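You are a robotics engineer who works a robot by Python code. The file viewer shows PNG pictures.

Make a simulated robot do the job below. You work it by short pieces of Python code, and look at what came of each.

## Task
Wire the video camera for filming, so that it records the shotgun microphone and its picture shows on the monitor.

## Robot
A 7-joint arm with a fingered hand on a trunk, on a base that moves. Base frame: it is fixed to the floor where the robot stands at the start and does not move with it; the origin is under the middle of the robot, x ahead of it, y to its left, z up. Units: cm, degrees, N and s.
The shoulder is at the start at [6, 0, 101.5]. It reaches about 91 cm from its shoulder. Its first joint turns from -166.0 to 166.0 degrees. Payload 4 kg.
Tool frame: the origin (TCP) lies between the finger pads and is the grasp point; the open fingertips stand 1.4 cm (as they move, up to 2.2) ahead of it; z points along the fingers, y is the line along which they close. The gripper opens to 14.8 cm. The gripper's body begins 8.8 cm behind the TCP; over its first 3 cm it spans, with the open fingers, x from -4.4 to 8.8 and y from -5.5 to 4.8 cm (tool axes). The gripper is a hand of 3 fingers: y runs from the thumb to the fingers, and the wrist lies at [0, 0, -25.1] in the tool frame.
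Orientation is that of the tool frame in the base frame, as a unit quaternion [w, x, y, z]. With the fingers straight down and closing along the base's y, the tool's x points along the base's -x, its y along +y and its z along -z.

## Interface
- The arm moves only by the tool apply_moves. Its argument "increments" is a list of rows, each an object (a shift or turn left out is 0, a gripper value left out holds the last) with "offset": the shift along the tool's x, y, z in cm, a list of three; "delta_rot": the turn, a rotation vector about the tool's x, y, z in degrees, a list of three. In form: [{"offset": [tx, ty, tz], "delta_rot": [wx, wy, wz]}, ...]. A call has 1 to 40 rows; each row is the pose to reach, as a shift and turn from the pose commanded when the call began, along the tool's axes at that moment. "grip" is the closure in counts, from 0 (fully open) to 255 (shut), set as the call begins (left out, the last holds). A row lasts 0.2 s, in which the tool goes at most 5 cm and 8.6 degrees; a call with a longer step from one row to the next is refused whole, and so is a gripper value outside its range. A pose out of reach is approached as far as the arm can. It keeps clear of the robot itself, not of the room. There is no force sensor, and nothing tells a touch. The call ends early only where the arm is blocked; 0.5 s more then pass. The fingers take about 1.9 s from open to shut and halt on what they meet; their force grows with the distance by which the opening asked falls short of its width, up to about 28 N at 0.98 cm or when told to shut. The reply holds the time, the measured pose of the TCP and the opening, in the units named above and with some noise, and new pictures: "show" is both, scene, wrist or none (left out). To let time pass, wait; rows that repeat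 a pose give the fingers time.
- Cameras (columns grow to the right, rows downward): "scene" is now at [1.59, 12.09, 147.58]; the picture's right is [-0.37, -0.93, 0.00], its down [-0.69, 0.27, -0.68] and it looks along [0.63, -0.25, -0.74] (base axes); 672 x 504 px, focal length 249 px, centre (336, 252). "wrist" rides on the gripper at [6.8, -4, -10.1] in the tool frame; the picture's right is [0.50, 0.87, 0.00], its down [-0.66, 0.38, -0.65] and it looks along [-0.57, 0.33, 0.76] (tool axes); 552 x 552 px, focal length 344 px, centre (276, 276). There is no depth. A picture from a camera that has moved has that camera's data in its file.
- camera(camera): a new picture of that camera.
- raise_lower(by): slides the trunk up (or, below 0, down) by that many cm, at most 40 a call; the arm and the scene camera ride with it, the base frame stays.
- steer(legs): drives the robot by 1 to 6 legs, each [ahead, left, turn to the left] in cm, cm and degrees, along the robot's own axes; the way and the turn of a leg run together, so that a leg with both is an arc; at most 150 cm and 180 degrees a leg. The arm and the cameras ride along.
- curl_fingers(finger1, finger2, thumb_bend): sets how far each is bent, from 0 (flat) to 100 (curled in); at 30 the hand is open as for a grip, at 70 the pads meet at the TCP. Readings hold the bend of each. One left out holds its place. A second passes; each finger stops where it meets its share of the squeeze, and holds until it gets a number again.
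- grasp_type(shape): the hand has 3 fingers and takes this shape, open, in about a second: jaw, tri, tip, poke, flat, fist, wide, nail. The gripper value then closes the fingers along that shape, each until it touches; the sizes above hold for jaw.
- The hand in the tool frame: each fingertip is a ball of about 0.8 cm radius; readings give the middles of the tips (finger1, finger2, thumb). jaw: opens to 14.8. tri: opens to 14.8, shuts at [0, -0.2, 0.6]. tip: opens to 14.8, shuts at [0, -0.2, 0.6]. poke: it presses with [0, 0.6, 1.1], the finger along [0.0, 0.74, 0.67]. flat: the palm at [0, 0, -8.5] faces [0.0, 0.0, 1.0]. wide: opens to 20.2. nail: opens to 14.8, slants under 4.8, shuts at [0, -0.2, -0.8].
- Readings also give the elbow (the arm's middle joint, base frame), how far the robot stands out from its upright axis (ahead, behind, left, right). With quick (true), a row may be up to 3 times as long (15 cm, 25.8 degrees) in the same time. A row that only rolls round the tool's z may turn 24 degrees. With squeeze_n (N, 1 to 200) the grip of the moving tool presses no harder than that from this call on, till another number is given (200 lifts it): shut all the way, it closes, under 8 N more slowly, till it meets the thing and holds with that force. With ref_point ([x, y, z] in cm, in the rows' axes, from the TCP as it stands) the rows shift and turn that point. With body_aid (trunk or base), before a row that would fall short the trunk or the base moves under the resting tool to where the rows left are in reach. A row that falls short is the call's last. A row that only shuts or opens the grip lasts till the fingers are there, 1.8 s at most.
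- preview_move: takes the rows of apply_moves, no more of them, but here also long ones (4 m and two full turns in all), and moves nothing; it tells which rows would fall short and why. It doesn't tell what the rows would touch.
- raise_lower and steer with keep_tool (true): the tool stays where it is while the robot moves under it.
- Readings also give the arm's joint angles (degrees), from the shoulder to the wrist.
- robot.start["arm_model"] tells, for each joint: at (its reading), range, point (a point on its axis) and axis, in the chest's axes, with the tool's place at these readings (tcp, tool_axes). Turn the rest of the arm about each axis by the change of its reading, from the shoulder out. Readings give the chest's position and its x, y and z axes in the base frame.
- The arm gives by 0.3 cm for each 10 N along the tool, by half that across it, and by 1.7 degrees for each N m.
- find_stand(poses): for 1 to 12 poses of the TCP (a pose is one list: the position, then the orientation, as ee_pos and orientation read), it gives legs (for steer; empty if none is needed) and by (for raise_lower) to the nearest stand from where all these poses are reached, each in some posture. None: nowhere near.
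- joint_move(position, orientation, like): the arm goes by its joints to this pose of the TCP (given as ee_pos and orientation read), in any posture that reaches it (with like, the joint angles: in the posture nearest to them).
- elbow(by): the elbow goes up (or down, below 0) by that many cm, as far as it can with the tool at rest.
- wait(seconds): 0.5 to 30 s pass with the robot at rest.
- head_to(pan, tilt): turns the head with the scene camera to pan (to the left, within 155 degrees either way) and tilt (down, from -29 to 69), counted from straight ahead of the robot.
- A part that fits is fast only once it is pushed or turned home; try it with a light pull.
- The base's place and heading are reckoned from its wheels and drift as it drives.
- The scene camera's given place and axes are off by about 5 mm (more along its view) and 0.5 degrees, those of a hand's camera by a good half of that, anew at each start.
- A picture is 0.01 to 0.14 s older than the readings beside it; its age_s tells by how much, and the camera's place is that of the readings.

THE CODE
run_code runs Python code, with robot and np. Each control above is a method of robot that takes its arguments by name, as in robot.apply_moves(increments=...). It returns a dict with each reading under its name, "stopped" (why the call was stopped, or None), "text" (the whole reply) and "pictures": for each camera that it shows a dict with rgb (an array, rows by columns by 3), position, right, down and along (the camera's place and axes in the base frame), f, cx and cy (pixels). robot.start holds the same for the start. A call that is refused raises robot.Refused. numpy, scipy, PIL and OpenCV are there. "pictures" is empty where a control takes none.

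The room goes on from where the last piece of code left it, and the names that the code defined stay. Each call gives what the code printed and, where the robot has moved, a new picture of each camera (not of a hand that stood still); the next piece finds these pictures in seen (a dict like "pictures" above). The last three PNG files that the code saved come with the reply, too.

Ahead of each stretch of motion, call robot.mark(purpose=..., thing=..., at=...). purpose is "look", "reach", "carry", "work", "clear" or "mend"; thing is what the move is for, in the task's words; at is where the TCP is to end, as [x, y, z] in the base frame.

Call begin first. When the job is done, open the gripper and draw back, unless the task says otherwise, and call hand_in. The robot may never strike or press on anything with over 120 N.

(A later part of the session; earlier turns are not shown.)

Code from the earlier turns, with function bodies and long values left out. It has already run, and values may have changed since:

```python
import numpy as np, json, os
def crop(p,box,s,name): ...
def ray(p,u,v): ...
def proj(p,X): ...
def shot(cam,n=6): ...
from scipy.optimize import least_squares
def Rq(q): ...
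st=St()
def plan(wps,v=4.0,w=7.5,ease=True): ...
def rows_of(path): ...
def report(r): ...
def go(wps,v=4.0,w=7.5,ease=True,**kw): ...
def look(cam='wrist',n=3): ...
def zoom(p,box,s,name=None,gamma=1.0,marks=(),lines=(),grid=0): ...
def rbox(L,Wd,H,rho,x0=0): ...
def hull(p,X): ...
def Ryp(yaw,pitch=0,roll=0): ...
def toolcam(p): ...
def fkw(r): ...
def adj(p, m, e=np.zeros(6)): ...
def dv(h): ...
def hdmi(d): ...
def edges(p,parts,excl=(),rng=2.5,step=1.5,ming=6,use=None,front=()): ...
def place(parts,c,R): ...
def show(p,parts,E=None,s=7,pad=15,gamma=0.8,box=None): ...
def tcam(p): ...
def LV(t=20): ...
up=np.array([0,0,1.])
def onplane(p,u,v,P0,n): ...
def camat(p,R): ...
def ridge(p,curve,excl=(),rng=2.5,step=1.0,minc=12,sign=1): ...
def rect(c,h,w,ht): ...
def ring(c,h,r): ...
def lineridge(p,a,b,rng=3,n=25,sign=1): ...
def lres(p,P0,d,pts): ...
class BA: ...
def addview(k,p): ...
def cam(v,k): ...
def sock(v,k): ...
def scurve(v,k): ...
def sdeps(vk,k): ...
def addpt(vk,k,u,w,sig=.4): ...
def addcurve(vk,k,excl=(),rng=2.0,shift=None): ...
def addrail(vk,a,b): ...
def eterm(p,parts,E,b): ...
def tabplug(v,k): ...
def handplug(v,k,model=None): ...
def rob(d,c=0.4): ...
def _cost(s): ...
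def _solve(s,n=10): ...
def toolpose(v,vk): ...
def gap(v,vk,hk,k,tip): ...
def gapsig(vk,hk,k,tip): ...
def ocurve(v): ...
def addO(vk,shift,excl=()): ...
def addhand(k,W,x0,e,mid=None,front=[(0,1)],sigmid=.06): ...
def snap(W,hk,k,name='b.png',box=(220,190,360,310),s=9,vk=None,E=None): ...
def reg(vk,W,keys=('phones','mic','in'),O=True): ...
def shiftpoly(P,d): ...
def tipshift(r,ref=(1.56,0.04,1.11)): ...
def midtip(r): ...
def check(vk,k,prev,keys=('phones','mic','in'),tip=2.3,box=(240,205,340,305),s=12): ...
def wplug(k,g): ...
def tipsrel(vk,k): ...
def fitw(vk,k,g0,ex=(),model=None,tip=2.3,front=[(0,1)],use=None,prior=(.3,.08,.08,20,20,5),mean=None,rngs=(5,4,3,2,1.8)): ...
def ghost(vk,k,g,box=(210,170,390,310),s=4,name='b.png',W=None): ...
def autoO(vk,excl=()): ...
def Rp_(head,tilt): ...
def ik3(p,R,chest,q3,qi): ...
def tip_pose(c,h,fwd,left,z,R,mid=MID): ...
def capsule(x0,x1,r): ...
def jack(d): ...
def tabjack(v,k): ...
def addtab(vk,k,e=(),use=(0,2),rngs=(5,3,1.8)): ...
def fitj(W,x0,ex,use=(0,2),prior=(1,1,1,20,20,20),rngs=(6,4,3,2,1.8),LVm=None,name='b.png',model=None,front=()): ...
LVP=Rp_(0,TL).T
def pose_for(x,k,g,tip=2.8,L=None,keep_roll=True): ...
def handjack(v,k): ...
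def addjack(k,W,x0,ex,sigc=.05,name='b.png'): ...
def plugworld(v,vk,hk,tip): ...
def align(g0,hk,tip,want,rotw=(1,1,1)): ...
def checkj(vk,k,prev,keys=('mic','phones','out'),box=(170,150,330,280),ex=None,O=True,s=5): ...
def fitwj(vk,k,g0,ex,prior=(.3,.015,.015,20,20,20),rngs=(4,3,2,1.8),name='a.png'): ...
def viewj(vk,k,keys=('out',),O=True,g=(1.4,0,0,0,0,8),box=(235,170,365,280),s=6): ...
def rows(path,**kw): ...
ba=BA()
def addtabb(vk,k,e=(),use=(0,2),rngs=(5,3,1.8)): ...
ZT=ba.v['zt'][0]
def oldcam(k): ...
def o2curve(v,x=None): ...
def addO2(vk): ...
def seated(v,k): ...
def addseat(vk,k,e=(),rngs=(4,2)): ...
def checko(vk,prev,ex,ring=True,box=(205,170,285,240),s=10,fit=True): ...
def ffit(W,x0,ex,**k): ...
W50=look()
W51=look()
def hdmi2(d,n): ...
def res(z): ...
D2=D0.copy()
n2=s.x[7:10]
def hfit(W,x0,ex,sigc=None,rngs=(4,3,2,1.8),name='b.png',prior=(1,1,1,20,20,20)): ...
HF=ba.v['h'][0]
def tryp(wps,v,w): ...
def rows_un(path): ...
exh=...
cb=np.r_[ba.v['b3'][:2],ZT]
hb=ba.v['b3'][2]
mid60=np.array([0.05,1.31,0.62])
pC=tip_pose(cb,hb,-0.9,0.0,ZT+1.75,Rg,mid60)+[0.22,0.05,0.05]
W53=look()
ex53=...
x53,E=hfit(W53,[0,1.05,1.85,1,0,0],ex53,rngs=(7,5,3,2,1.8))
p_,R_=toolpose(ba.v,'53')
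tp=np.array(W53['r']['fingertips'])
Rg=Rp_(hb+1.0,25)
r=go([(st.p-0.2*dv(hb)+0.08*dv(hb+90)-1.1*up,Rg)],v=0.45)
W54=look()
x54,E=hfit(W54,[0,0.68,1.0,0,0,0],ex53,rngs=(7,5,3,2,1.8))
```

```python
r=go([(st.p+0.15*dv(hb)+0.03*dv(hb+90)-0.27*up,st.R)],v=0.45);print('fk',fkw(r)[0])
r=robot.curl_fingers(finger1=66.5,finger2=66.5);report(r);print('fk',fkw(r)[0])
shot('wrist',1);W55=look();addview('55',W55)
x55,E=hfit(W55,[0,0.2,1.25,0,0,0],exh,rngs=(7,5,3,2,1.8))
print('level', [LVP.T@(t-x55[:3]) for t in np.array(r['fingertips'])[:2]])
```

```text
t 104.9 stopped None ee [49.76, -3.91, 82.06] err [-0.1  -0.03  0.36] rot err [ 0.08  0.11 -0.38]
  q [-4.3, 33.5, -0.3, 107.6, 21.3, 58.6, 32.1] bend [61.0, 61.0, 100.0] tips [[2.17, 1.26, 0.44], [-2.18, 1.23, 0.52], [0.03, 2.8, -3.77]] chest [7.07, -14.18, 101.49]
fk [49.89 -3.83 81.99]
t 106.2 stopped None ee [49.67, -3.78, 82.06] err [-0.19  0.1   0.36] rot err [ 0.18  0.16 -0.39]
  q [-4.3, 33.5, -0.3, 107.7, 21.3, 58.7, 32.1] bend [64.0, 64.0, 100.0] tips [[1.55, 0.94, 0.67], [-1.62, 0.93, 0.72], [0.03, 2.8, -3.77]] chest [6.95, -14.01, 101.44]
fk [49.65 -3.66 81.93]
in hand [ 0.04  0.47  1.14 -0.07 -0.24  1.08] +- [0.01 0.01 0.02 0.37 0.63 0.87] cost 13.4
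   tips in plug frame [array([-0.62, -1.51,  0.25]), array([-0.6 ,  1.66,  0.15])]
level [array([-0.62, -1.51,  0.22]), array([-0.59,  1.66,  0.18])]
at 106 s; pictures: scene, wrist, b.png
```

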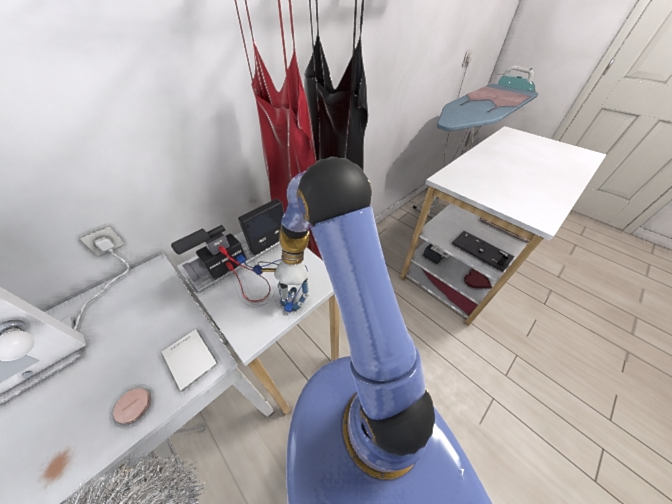

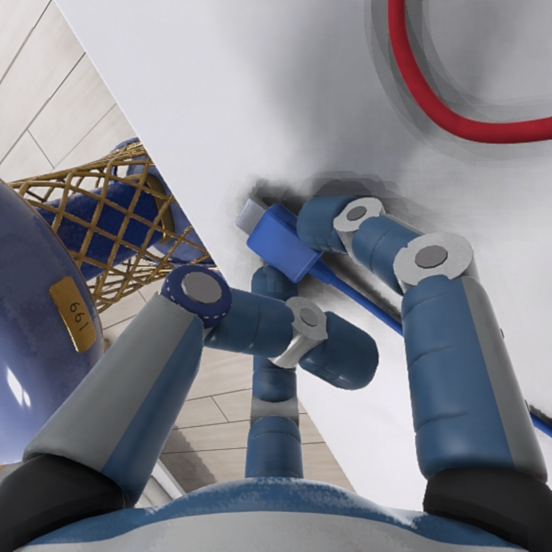

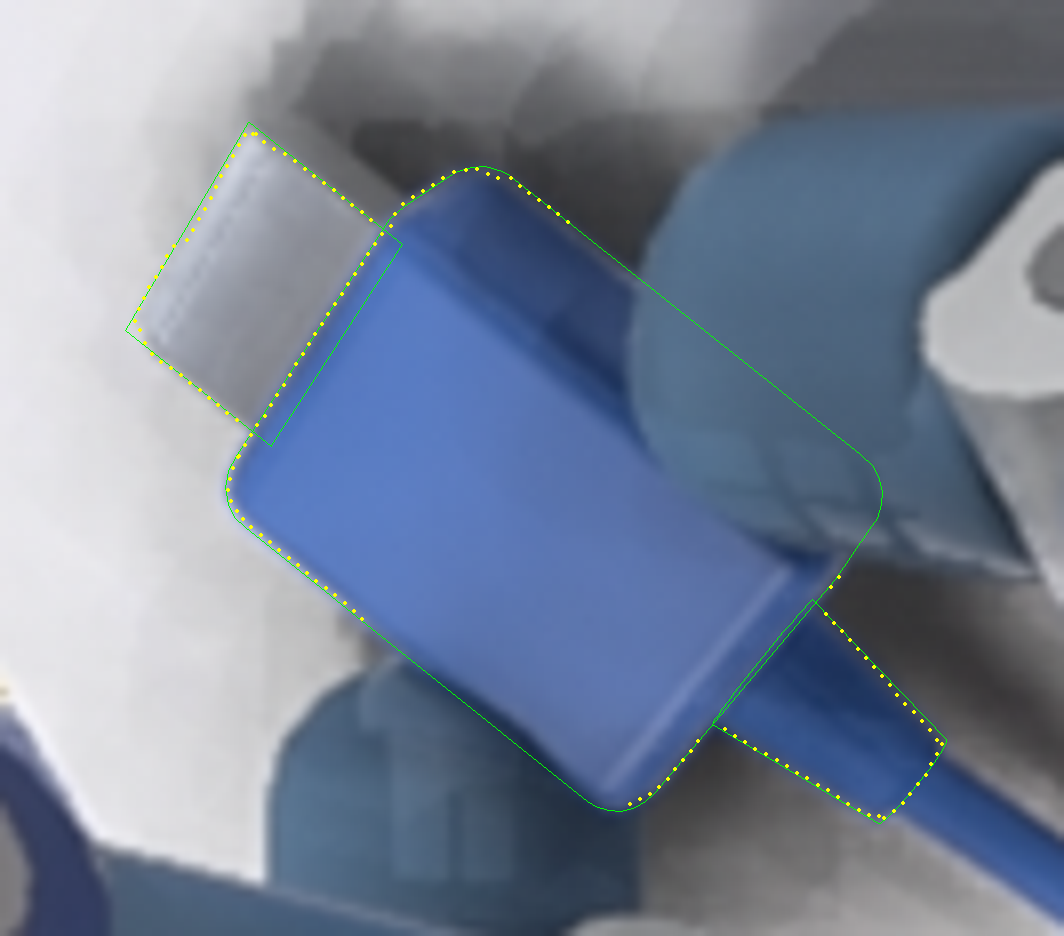

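```python
pF,RF=pose_for(x55,'in',[-2.0,0,0.1,0,0,0],tip=2.3,keep_roll=False)
robot.mark(purpose='carry',thing='other video cable plug to the monitor IN socket',at=[float(x) for x in pF])
p0=st.p.copy()
r=go([(p0+1.2*up,st.R),(p0+3.2*up+[0,-1.5,0],Rp_(hb+16,25))],v=0.8,w=5)
shot('wrist',1);W56=look();addview('56',W56)
x56,E=hfit(W56,x55,exh,rngs=(7,5,3,2,1.8))
```

```text
t 107.9 stopped None ee [49.9, -5.19, 85.07] err [0.04 0.19 0.17] rot err [ 0.1   0.11 -0.26]
  q [-4.5, 32.2, 0.8, 102.9, 14.0, 67.0, 24.5] bend [63.0, 62.0, 100.0] tips [[1.49, 1.48, 0.75], [-1.63, 1.68, 0.73], [0.03, 2.8, -3.77]] chest [7.0, -14.03, 101.44]
in hand [  0.93  -0.01  -0.13  -1.95   2.1  -24.81] +- [0.02 0.01 0.03 0.27 0.47 0.74] cost 51.1
   tips in plug frame [array([-1.01,  0.04, -1.52]), array([-1.31,  2.89, -0.26])]
at 108 s; pictures: scene, wrist, b.png
```

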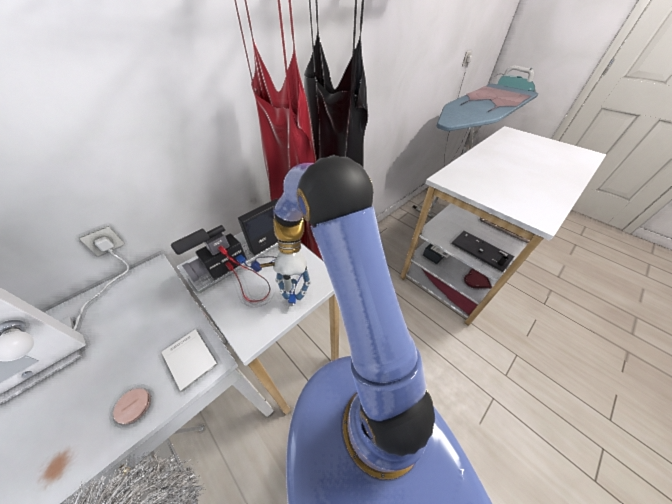

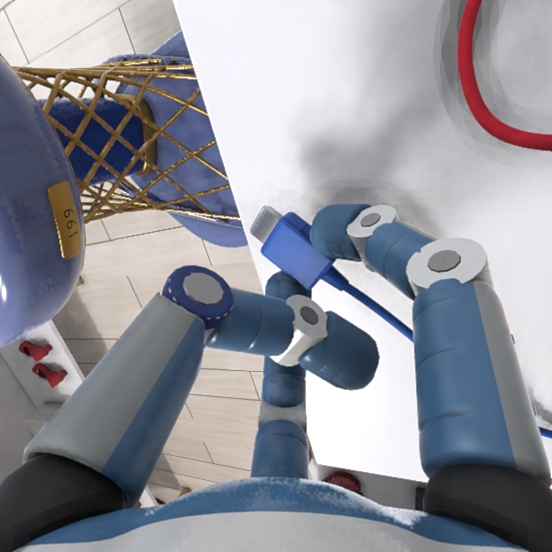

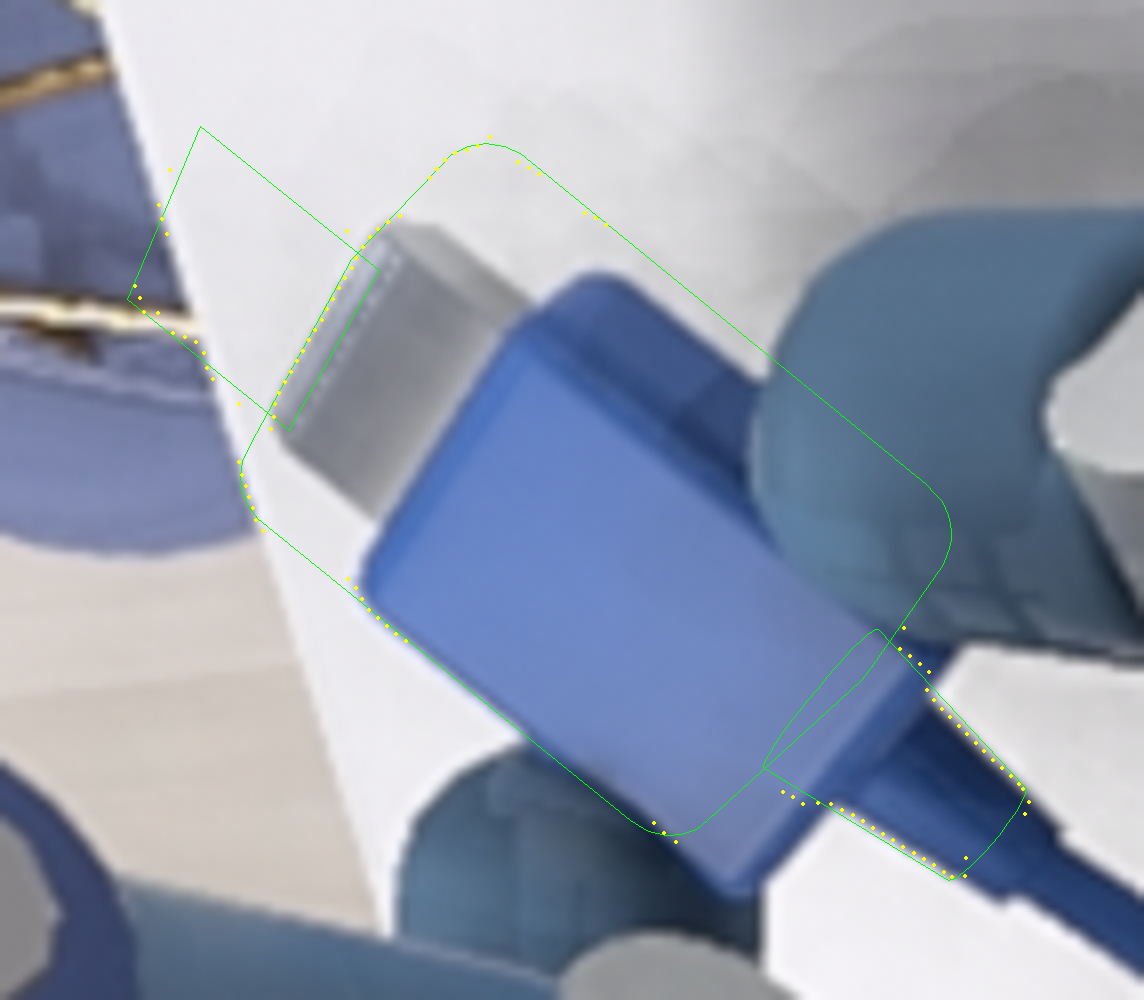

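```python
def exfor(W,dx=0):
    V=adj(toolcam(W),ba.v['m']);t=np.array(W['r']['fingertips']);t0=np.array(W55['r']['fingertips'])
    base=[[(322,193),(303,203),(295,217),(296,233),(304,245),(320,254),(345,260),(400,300),(430,268),(430,180)],[(249,285),(254,270),(268,262),(286,264),(299,276),(300,305),(249,305)]]
    return [shiftpoly([b],proj(V,t[j])-proj(V,t0[j]))[0] for j,b in enumerate(base)]
def guess(W,x,W0):
    d=midtip(W['r'])-midtip(W0['r']);return np.r_[x[:3]+d,x[3:]]
x56,E=hfit(W56,guess(W56,x55,W55),exfor(W56),rngs=(5,4,3,2,1.8))
r=robot.wait(seconds=0.5) if False else None
print(st.r['text'])
```

```text
in hand [-0.01  1.15  1.17  0.18 -0.66 18.47] +- [0.02 0.01 0.03 0.55 0.98 1.19] cost 38.8
   tips in plug frame [array([-0.48, -1.35,  0.7 ]), array([-0.66,  1.59, -0.36])]
time: 107.9
ee_pos: [49.9, -5.19, 85.07]
orientation: [-0.186, 0.833, 0.508, -0.113]
gripper_width: 3.41
shape: fingers
bend: [63.0, 62.0, 100.0]
fingertips: [[1.49, 1.48, 0.75], [-1.63, 1.68, 0.73], [0.03, 2.8, -3.77]]
joint angles: [-4.5, 32.2, 0.8, 102.9, 14.0, 67.0, 24.5]
elbow: [33.84, -12.53, 127.94]
joints allow a turn about the tool's z of: [190.0, -260.0]
trunk travel left (down, up): [-45.0, 14.0]
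robot x, y, heading: [7.03, -13.91, 0.1]
stands out: [57.5, 34.7, 31.3, 30.1]
chest position: [7.0, -14.03, 101.44]
chest axes: [[1.0, 0.0001, -0.0001], [-0.0001, 1.0, -0.0001], [0.0001, 0.0001, 1.0]]
head pan, tilt: [-21.7, 47.5]
at 108 s; pictures: b.png
```

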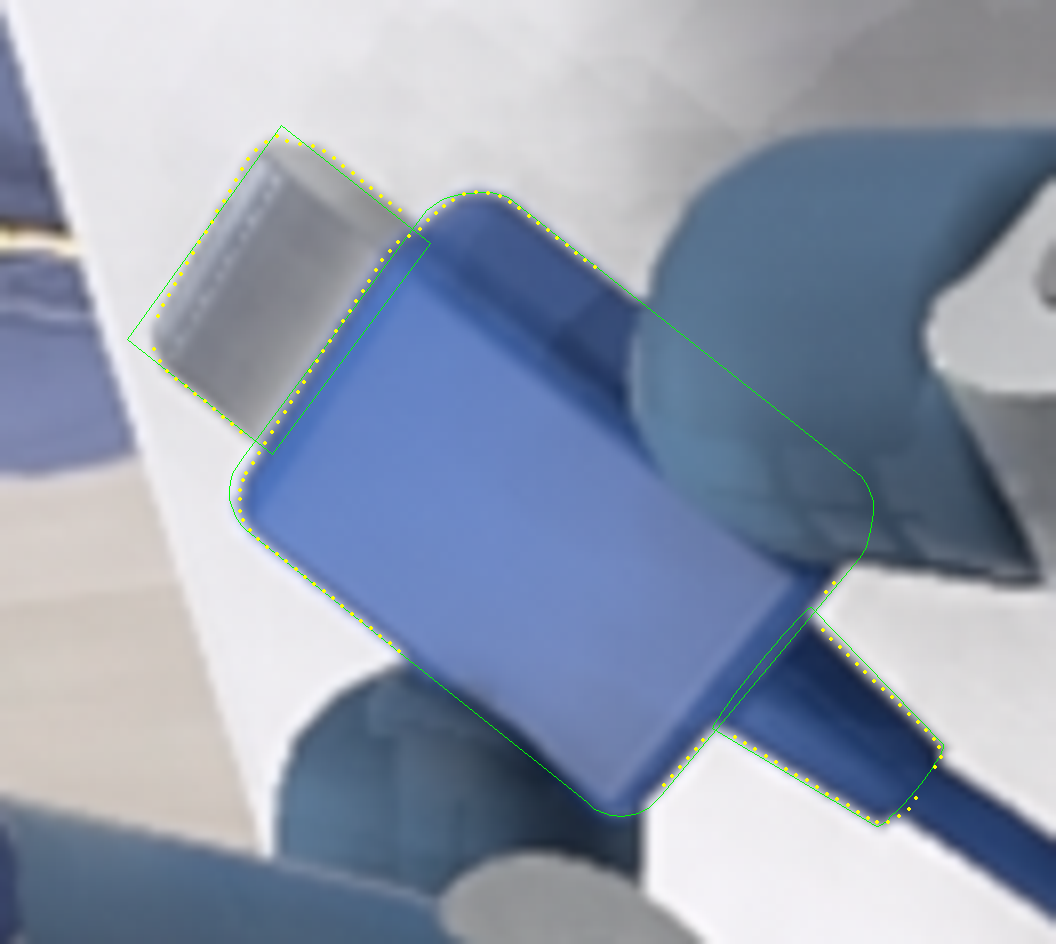

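```python
def hdmi3(d,n):
    M=hdmi(d);L=d[0];Ln,Wn,zt_=n
    return [M[0],rbox(Ln+0.1,Wn,2*zt_,0.03,L/2+Ln/2-0.05),M[2]]
def hfit(W,x0,ex,sigc=None,rngs=(4,3,2,1.8),name='b.png',prior=(1,1,1,20,20,20),sil=False):
    V=adj(toolcam(W),ba.v['m']);M=(hdmi3 if sil else hdmi2)(D2,n2);x=np.array(x0,float);x0=x.copy();tp=np.array(W['r']['fingertips'][:2]).mean(0)
    mk=lambda x:place(M,x[:3],LVP@Ryp(*x[3:]))
    for rng in rngs:
        E=edges(V,mk(x),ex,rng=rng,ming=4,front=[(0,1)])
        s=least_squares(lambda x:np.r_[eterm(V,mk(x),E,ba.v['eb'][0]),(x-x0)/prior,((LVP@Ryp(*x[3:])).T@(tp-x[:3]))[1]/(sigc or 1e3)],x,max_nfev=20);x=s.x
    print('in hand',x,'+-',np.sqrt(np.diag(np.linalg.inv(s.jac.T@s.jac))),'cost',round(s.cost,1))
    print('   tips in plug frame',[(LVP@Ryp(*x[3:])).T@(t-x[:3]) for t in np.array(W['r']['fingertips'][:2])],'nose ahead of TCP',LVP.T@x[:3]+Ryp(*x[3:])@[2.27,0,0])
    show(V,mk(x),E,s=8,gamma=.8).save(name);return x,E
x56,E=hfit(W56,guess(W56,x55,W55),exfor(W56),rngs=(5,4,3,2,1.8),sil=True)
last=None
for W in st.log:
    r=W['r']
    if r['time']!=last and r['time']>8: print(r['time'],r['bend'],r['fingertips'],r['ee_pos'])
    last=r['time']
Vt=adj(toolcam(W56),ba.v['m'])
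for xo in(0.9,1.05,1.2):
    o,d=ray(Vt,203,288);P=o+d*(xo-o[0])/d[0];dist=np.linalg.norm(P-o);print(P.round(2),LVP.T@P,'px per cm',344/((P-o)@Vt['along']))
zoom(W56,(140,240,280,360),7,'a.png',grid=10)
```

```text
in hand [-0.05  1.16  1.19  0.81 -0.91 -2.91] +- [0.02 0.01 0.03 0.35 0.66 1.74] cost 21.5
   tips in plug frame [array([-0.5 , -1.54,  0.17]), array([-0.64,  1.58,  0.26])] nose ahead of TCP [ 1.72  0.08 -1.6 ]
8.2 [61.0, 61.0, 100.0] [[1.72, 0.95, 1.09], [-1.83, 0.97, 1.23], [-0.06, 2.81, -3.85]] [51.68, 11.97, 81.68]
9.4 [64.0, 63.0, 100.0] [[1.62, 0.08, 1.03], [-1.72, 0.06, 1.12], [-0.06, 2.81, -3.85]] [51.85, 11.65, 85.83]
12.8 [64.0, 63.0, 99.0] [[1.56, 0.04, 1.11], [-1.72, 0.06, 1.12], [-0.06, 2.81, -3.85]] [58.56, 13.5, 87.9]
15.3 [64.0, 63.0, 100.0] [[1.56, 0.04, 1.11], [-1.72, 0.06, 1.12], [-0.06, 2.81, -3.85]] [65.52, 7.83, 86.13]
17.3 [64.0, 63.0, 100.0] [[1.56, 0.04, 1.11], [-1.72, 0.06, 1.12], [-0.06, 2.81, -3.85]] [68.4, 5.73, 86.35]
18.6 [64.0, 63.0, 100.0] [[1.56, 0.04, 1.11], [-1.72, 0.06, 1.12], [-0.06, 2.81, -3.85]] [68.94, 6.04, 86.38]
19.6 [65.0, 64.0, 100.0] [[1.56, -0.13, 1.02], [-1.7, 0.02, 1.16], [-0.06, 2.81, -3.85]] [69.38, 6.25, 86.23]
20.5 [66.0, 65.0, 100.0] [[1.53, -0.35, 1.06], [-1.64, -0.02, 1.12], [-0.06, 2.81, -3.85]] [70.27, 6.53, 86.39]
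22.4 [59.0, 61.0, 100.0] [[2.59, 0.45, 1.0], [-2.19, 0.65, 1.05], [0.04, 2.8, -3.73]] [69.86, 6.48, 86.29]
23.9 [61.0, 62.0, 100.0] [[2.13, 0.74, 1.08], [-1.97, 0.71, 0.87], [0.04, 2.8, -3.73]] [67.41, 5.29, 85.22]
25.2 [65.0, 66.0, 100.0] [[1.53, 0.8, 0.65], [-1.4, 0.64, 0.65], [0.04, 2.8, -3.73]] [67.47, 5.15, 85.18]
26.6 [64.0, 65.0, 100.0] [[1.43, 1.07, 0.73], [-1.75, 0.37, 0.64], [0.04, 2.8, -3.73]] [68.14, 5.58, 85.04]
27.8 [66.0, 67.0, 99.0] [[1.52, 0.46, 0.49], [-1.71, 0.16, 0.51], [0.04, 2.8, -3.73]] [67.95, 6.23, 85.46]
29.1 [64.0, 65.0, 100.0] [[1.26, 1.58, 0.72], [-1.67, 0.27, 0.6], [-0.01, 2.78, -4.13]] [68.1, 6.18, 85.4]
31.4 [57.0, 57.0, 100.0] [[2.75, 1.57, 0.6], [-2.74, 1.67, 0.58], [-0.06, 2.8, -3.8]] [67.85, 6.02, 85.5]
34.2 [57.0, 57.0, 100.0] [[2.75, 1.57, 0.6], [-2.74, 1.67, 0.58], [-0.06, 2.8, -3.8]] [61.52, -1.0, 94.08]
37.0 [61.0, 61.0, 100.0] [[2.3, 1.21, 0.64], [-2.11, 1.23, 0.62], [-0.06, 2.8, -3.8]] [64.69, -12.0, 84.8]
39.1 [61.0, 61.0, 100.0] [[2.08, 1.19, 0.57], [-2.11, 1.23, 0.62], [-0.06, 2.8, -3.8]] [62.44, -6.48, 82.6]
41.2 [64.0, 71.0, 100.0] [[1.58, 0.5, 0.88], [-0.59, 0.02, 0.57], [0.01, 2.78, -3.84]] [62.5, -6.72, 81.99]
42.8 [62.0, 71.0, 100.0] [[1.96, 0.49, 1.0], [-0.21, 0.52, 0.52], [0.01, 2.78, -3.84]] [62.41, -6.72, 84.55]
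45.3 [62.0, 71.0, 100.0] [[1.96, 0.49, 1.0], [-0.21, 0.52, 0.52], [0.01, 2.78, -3.84]] [65.36, 9.66, 86.18]
46.1 [62.0, 71.0, 100.0] [[2.03, 0.32, 1.01], [-0.34, 0.56, 0.45], [0.01, 2.78, -3.84]] [66.83, 10.26, 86.04]
47.0 [62.0, 71.0, 100.0] [[2.08, 0.44, 0.94], [-0.29, 0.56, 0.46], [0.01, 2.78, -3.84]] [67.25, 10.52, 86.11]
48.1 [61.0, 72.0, 100.0] [[2.15, 0.56, 1.13], [-0.05, 0.84, 0.36], [0.01, 2.78, -3.84]] [67.95, 10.79, 86.25]
49.4 [60.0, 72.0, 100.0] [[2.34, 0.65, 1.09], [0.23, 1.31, 0.3], [0.01, 2.78, -3.84]] [68.58, 10.95, 86.34]
50.2 [60.0, 72.0, 100.0] [[2.34, 0.65, 1.09], [0.19, 1.21, 0.29], [0.01, 2.78, -3.84]] [68.57, 11.09, 86.27]
51.6 [60.0, 72.0, 100.0] [[2.33, 0.78, 1.06], [0.25, 1.44, 0.26], [0.01, 2.78, -3.84]] [68.87, 11.39, 86.38]
55.0 [60.0, 61.0, 100.0] [[2.27, 1.34, 0.63], [-2.11, 1.28, 0.61], [0.01, 2.78, -3.84]] [66.74, 9.6, 85.84]
56.7 [68.0, 68.0, 100.0] [[0.86, 0.55, 0.72], [-0.96, 0.46, 0.7], [0.01, 2.78, -3.84]] [66.66, 9.51, 85.69]
58.2 [69.0, 69.0, 100.0] [[0.98, 0.4, 0.6], [-0.86, 0.29, 0.68], [0.06, 2.78, -3.97]] [67.29, 9.59, 85.46]
60.4 [59.0, 59.0, 100.0] [[2.48, 1.35, 0.57], [-2.46, 1.4, 0.54], [0.07, 2.8, -3.82]] [66.99, 9.52, 85.67]
63.9 [59.0, 59.0, 100.0] [[2.59, 1.34, 0.64], [-2.46, 1.4, 0.54], [0.07, 2.8, -3.82]] [59.18, -9.31, 91.89]
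66.4 [62.0, 62.0, 99.0] [[1.99, 1.23, 0.6], [-2.07, 1.09, 0.61], [0.07, 2.8, -3.82]] [58.21, -10.23, 82.86]
68.5 [68.0, 68.0, 100.0] [[1.12, 0.37, 0.73], [-1.17, 0.41, 0.72], [0.07, 2.8, -3.82]] [58.45, -10.06, 82.15]
70.1 [67.0, 66.0, 100.0] [[1.0, 0.59, 0.78], [-1.17, 0.72, 0.82], [0.0, 2.8, -3.93]] [57.98, -9.68, 86.9]
72.9 [67.0, 66.0, 100.0] [[1.0, 0.59, 0.78], [-1.17, 0.72, 0.82], [0.0, 2.8, -3.93]] [66.5, 8.75, 93.19]
73.7 [67.0, 66.0, 100.0] [[1.0, 0.59, 0.78], [-1.17, 0.72, 0.82], [0.0, 2.8, -3.93]] [67.9, 9.39, 93.42]
74.9 [67.0, 66.0, 100.0] [[1.0, 0.65, 0.72], [-1.27, 0.8, 0.78], [0.0, 2.8, -3.93]] [68.27, 9.53, 93.45]
76.1 [67.0, 65.0, 100.0] [[0.94, 0.98, 0.67], [-1.24, 0.96, 0.83], [0.0, 2.8, -3.93]] [69.05, 9.69, 93.43]
80.0 [61.0, 61.0, 100.0] [[2.09, 1.16, 0.6], [-2.11, 1.29, 0.55], [0.02, 2.87, -3.83]] [67.32, 9.04, 92.79]
83.6 [69.0, 69.0, 100.0] [[0.97, 0.33, 0.44], [-0.89, 0.41, 0.57], [0.04, 2.86, -4.18]] [68.0, 9.48, 92.7]
85.6 [59.0, 59.0, 100.0] [[2.39, 1.38, 0.58], [-2.39, 1.42, 0.67], [0.01, 2.74, -3.9]] [67.75, 9.39, 92.66]
90.6 [59.0, 59.0, 100.0] [[2.55, 1.42, 0.6], [-2.39, 1.42, 0.67], [0.03, 2.8, -3.77]] [55.02, -1.07, 96.15]
94.4 [59.0, 59.0, 99.0] [[2.55, 1.42, 0.6], [-2.39, 1.42, 0.67], [0.03, 2.8, -3.77]] [52.64, -1.18, 82.75]
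95.2 [59.0, 59.0, 100.0] [[2.55, 1.42, 0.6], [-2.39, 1.42, 0.67], [0.03, 2.8, -3.77]] [52.47, 0.08, 82.36]
97.0 [65.0, 65.0, 100.0] [[1.5, 0.56, 0.74], [-1.68, 0.68, 0.69], [0.03, 2.8, -3.77]] [52.45, -0.04, 82.42]
99.9 [66.0, 66.0, 100.0] [[1.31, 0.83, 0.58], [-1.27, 0.78, 0.57], [0.03, 2.8, -3.77]] [45.18, -12.33, 86.92]
103.3 [60.0, 60.0, 99.0] [[2.33, 1.24, 0.58], [-2.28, 1.29, 0.58], [0.03, 2.8, -3.77]] [49.8, -3.6, 82.86]
104.2 [60.0, 60.0, 100.0] [[2.33, 1.24, 0.58], [-2.28, 1.29, 0.58], [0.03, 2.8, -3.77]] [49.91, -3.88, 82.01]
106.2 [64.0, 64.0, 100.0] [[1.55, 0.94, 0.67], [-1.62, 0.93, 0.72], [0.03, 2.8, -3.77]] [49.67, -3.78, 82.06]
107.9 [63.0, 62.0, 100.0] [[1.49, 1.48, 0.75], [-1.63, 1.68, 0.73], [0.03, 2.8, -3.77]] [49.9, -5.19, 85.07]
[ 0.9  -2.64 -4.02] [ 0.69 -0.9   4.76] px per cm 39.62238023075115
[ 1.05 -2.67 -4.18] [ 0.66 -1.05  4.92] px per cm 40.62930990154001
[ 1.2  -2.71 -4.34] [ 0.62 -1.2   5.07] px per cm 41.688752612949266
at 108 s; pictures: b.png, a.png
```

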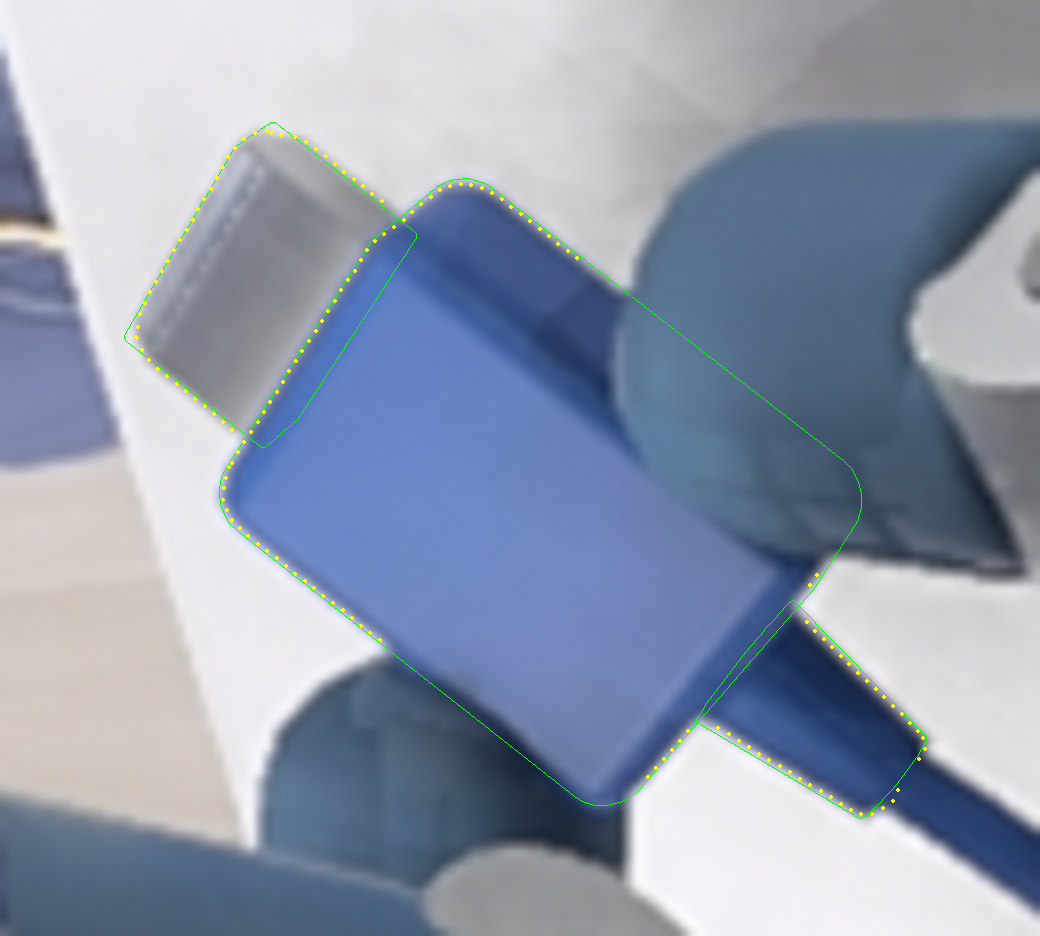

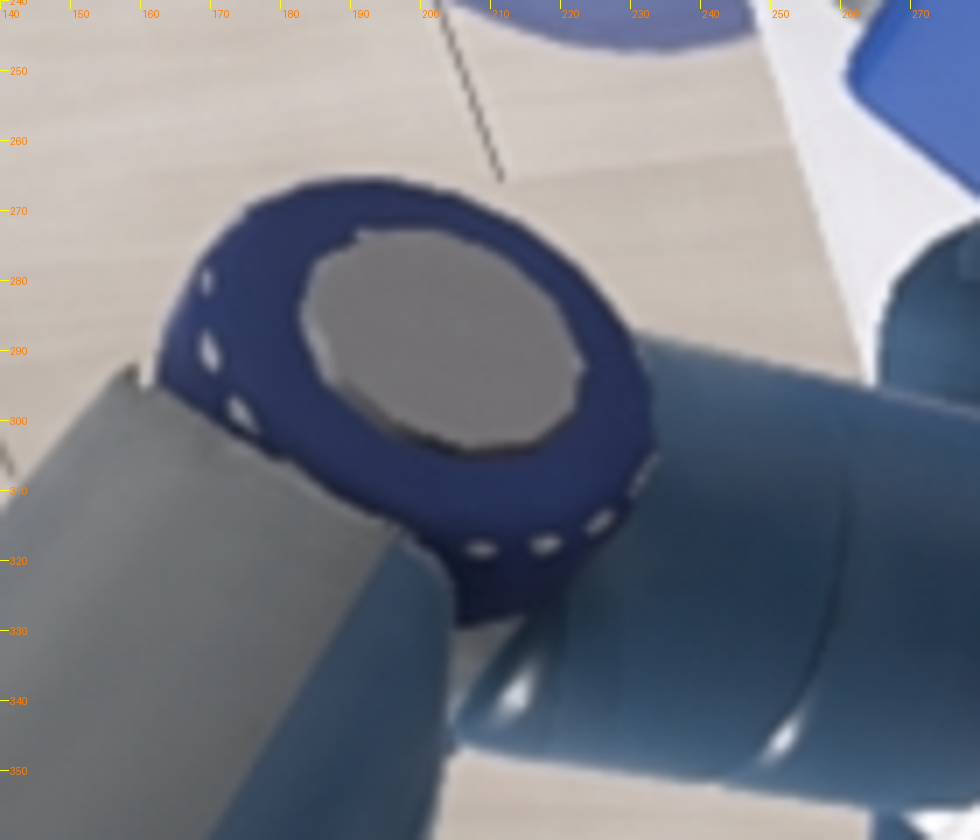

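```python
r=robot.curl_fingers(finger1=67.5,finger2=67.5);report(r)
shot('wrist',1);W57=look();addview('57',W57)
x57,E=hfit(W57,guess(W57,x56,W56),exfor(W57),rngs=(6,4,3,2,1.8),sil=True)
```

```text
t 108.7 stopped None ee [49.9, -5.19, 85.05] err [0.04 0.19 0.15] rot err [ 0.2   0.17 -0.27]
  q [-4.5, 32.2, 0.8, 102.9, 14.0, 67.0, 24.5] bend [65.0, 65.0, 100.0] tips [[1.57, 0.22, 0.93], [-1.67, 0.2, 0.95], [0.03, 2.8, -3.77]] chest [7.0, -14.03, 101.44]
in hand [-0.06 -0.34  1.44  1.17  3.68 -1.73] +- [0.02 0.01 0.03 0.33 0.6  1.55] cost 21.9
   tips in plug frame [array([-0.74, -1.63,  0.23]), array([-0.65,  1.61,  0.31])] nose ahead of TCP [ 3.18  0.11 -1.02]
at 109 s; pictures: scene, wrist, b.png
```

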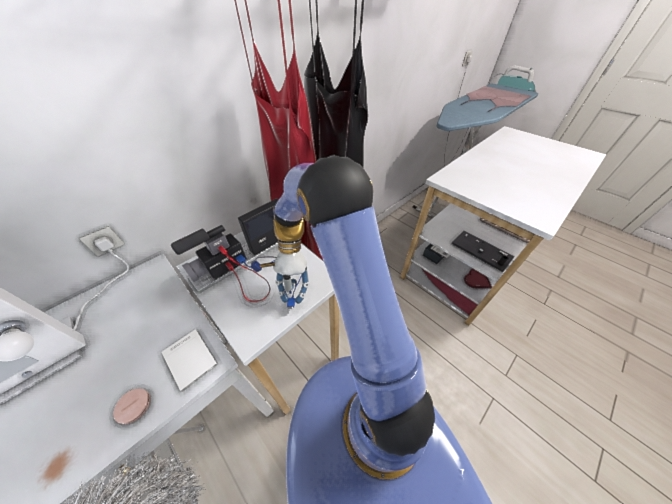

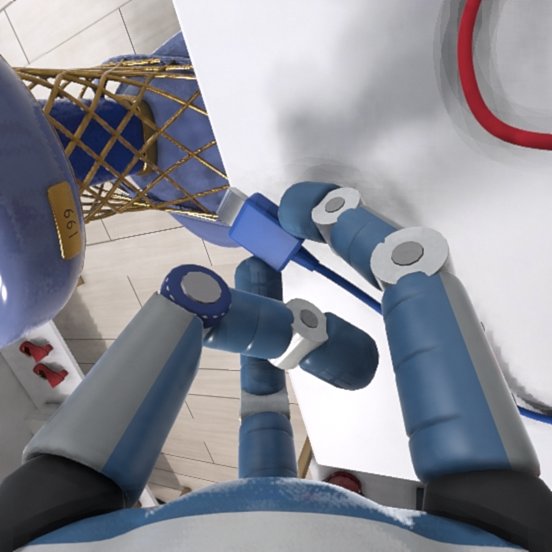

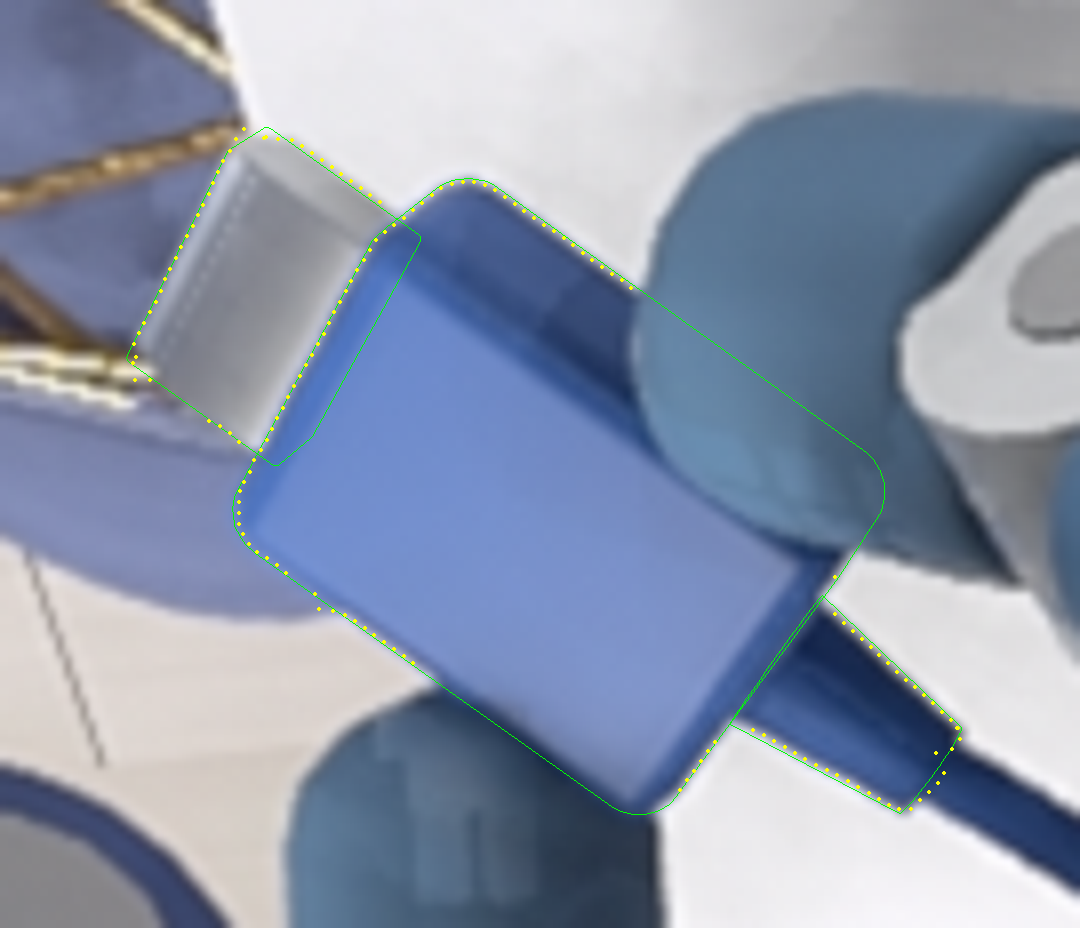

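```python
pF,RF=pose_for(x57,'in',[-2.0,0,0.1,0,0,0],tip=2.27,keep_roll=False);print(pF)
wq=[(np.array([47.8,-8.5,86.]),Rp_(180,25)),(np.array([46.8,-13.,86.6]),Rp_(215,25)),(np.array([49.5,-18.,87.2]),Rp_(258,25))]
wr=[(np.array([54.,-19.2,87.3]),Rp_(292,24)),(np.array([59.5,-17.8,87.1]),Rp_(328,23)),(pF-5.5*dv(HF)+0.9*up-0.8*dv(HF+90),Rp_(366,22)),(pF,RF)]
print(robot.preview_move(increments=rows_un(plan(wq+wr,2.5,7)))['text'])
r=go(wq,v=2.5,w=7.5)
shot('wrist',1);W58=look();S58=shot('scene',3)
x58,E=hfit(W58,guess(W58,x57,W57),exfor(W58),rngs=(6,4,3,2,1.8),sil=True)
crop(S58,(190,200,370,360),6,'a.png')
```

```text
[72.86 -9.43 85.63]
every row is in reach
fingertips at the last pose, as now bent (base frame): [[73.6, -10.8, 84.8], [72.3, -7.8, 84.9], [69.1, -10.9, 88.1]]
t 112.5 stopped None ee [49.21, -17.85, 87.17] err [-0.29  0.15 -0.03] rot err [ 0.16  0.13 -0.61]
  q [-1.6, 20.4, 9.4, 118.5, -31.7, 56.3, -45.5] bend [65.0, 65.0, 100.0] tips [[1.55, 0.1, 0.79], [-1.71, -0.08, 0.87], [0.03, 2.8, -3.77]] chest [7.0, -14.03, 101.44]
in hand [-0.08 -0.41  1.48  2.09  2.06  4.23] +- [0.02 0.01 0.03 0.36 0.66 1.67] cost 24.9
   tips in plug frame [array([-0.8 , -1.57,  0.56]), array([-0.48,  1.67,  0.31])] nose ahead of TCP [ 3.26  0.17 -1.09]
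at 112 s; pictures: scene, wrist, b.png, a.png
```

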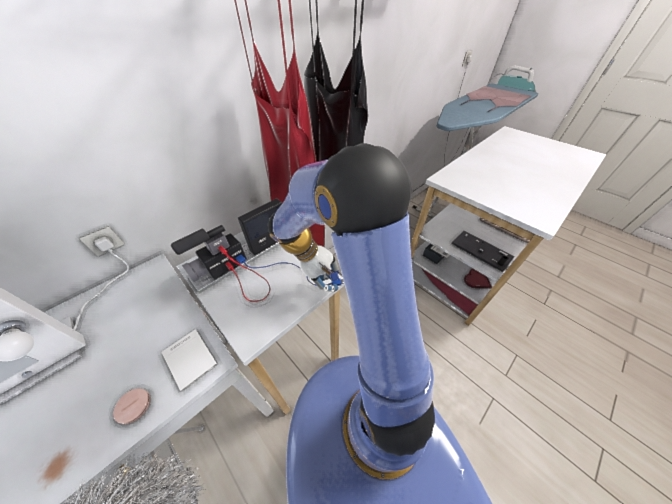

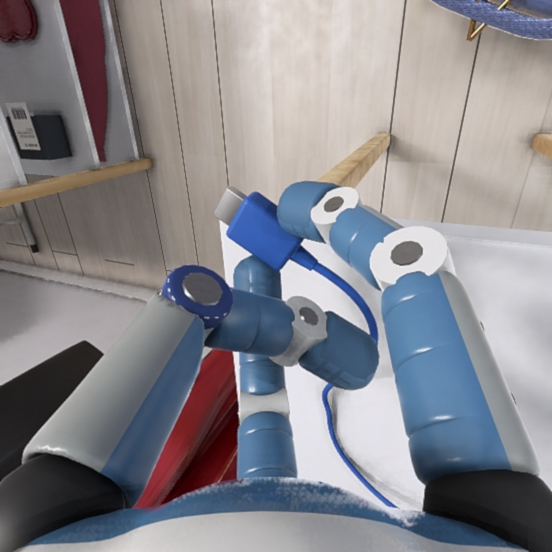

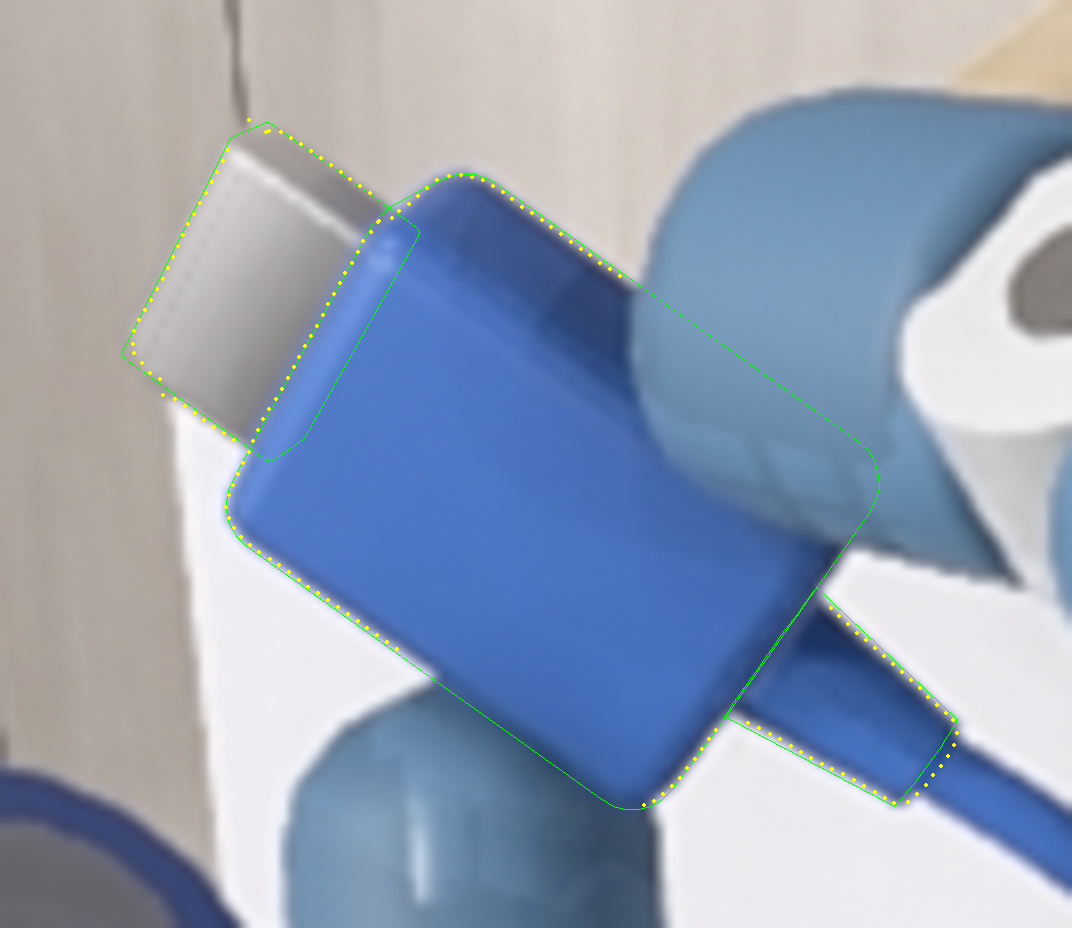

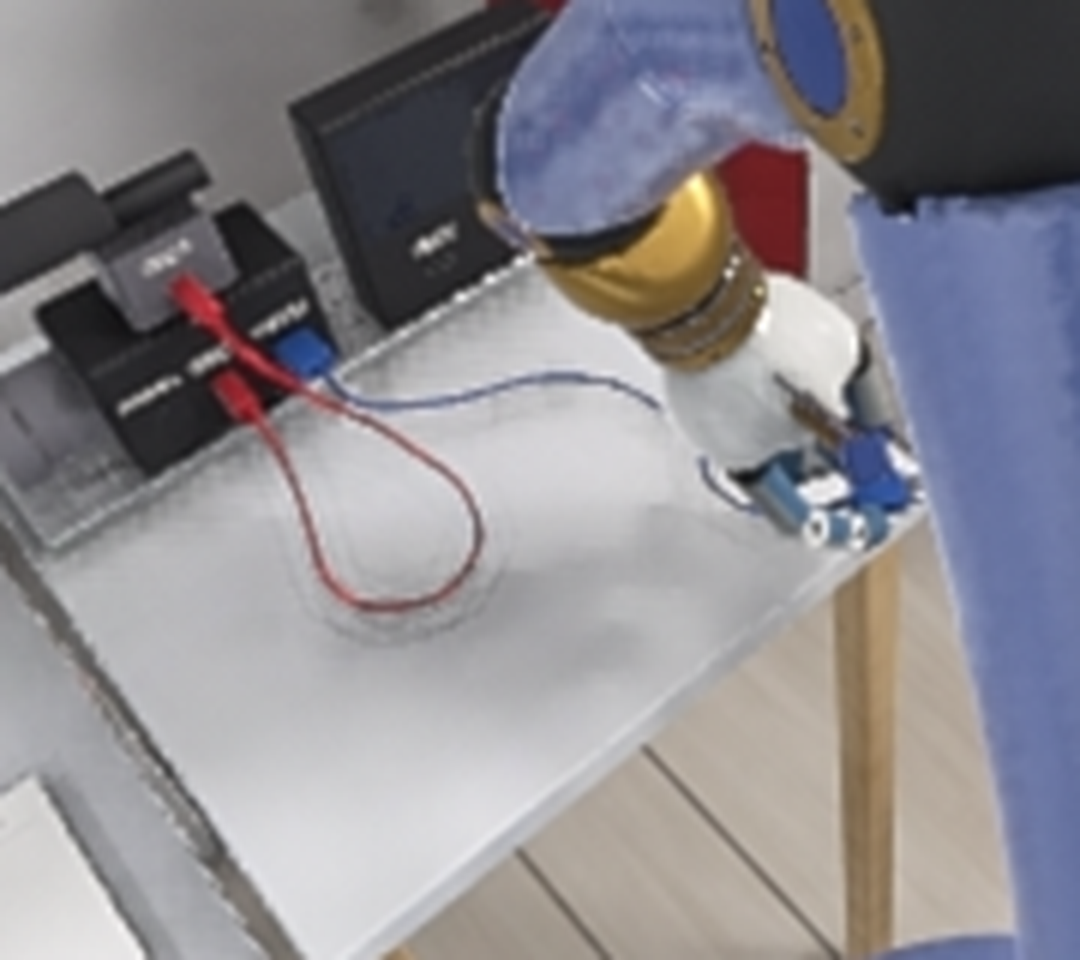

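```python
xm=(x57+x58)/2
pF,RF=pose_for(xm,'in',[-2.0,0,0.1,0,0,0],tip=2.27,keep_roll=False);print(pF)
wr=[(np.array([52.8,-21.8,87.3]),Rp_(288,25)),(np.array([57.,-21.3,87.2]),Rp_(318,24)),(np.array([62,-17.3,87.]),Rp_(348,23)),(pF-4.5*dv(HF)+0.7*up-0.4*dv(HF+90),Rp_(372,22.5)),(pF,RF)]
t=robot.preview_move(increments=rows_of(plan(wr,2.3,6.5)))['text'];print(t)
if t.startswith('every'):
    r=go(wr,v=2.3,w=6.5)
    shot('wrist',1);W59=look();S59=shot('scene',3)
    addview('59',W59);V=cam(ba.v,'59')
    zoom(W59,(130,90,350,310),5,'a.png',gamma=.6,lines=[hull(V,scurve(ba.v,'in'))[0],hull(V,scurve(ba.v,'mout'))[0]],grid=20)
    x59,E=hfit(W59,guess(W59,x58,W58),exfor(W59),rngs=(6,4,3,2,1.8),sil=True)
```

```text
[72.78 -9.4  85.63]
every row is in reach
fingertips at the last pose, as now bent (base frame): [[73.5, -10.8, 84.9], [72.4, -7.7, 84.8], [68.9, -10.8, 88.1]]
t 117.1 stopped None ee [72.71, -9.33, 85.48] err [-0.07  0.07 -0.15] rot err [0.   0.11 0.01]
  q [29.0, 46.3, 46.8, 91.7, -45.3, 37.5, -166.5] bend [66.0, 65.0, 100.0] tips [[1.55, 0.1, 0.79], [-1.73, 0.04, 0.79], [0.03, 2.8, -3.77]] chest [7.07, -14.16, 101.37]
in hand [-0.08 -0.4   1.47  0.65  5.3   0.93] +- [0.02 0.01 0.03 0.45 0.8  1.99] cost 29.6
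   tips in plug frame [array([-0.71, -1.61,  0.5 ]), array([-0.62,  1.67,  0.46])] nose ahead of TCP [ 3.24  0.1  -0.95]
at 117 s; pictures: scene, wrist, a.png, b.png
```

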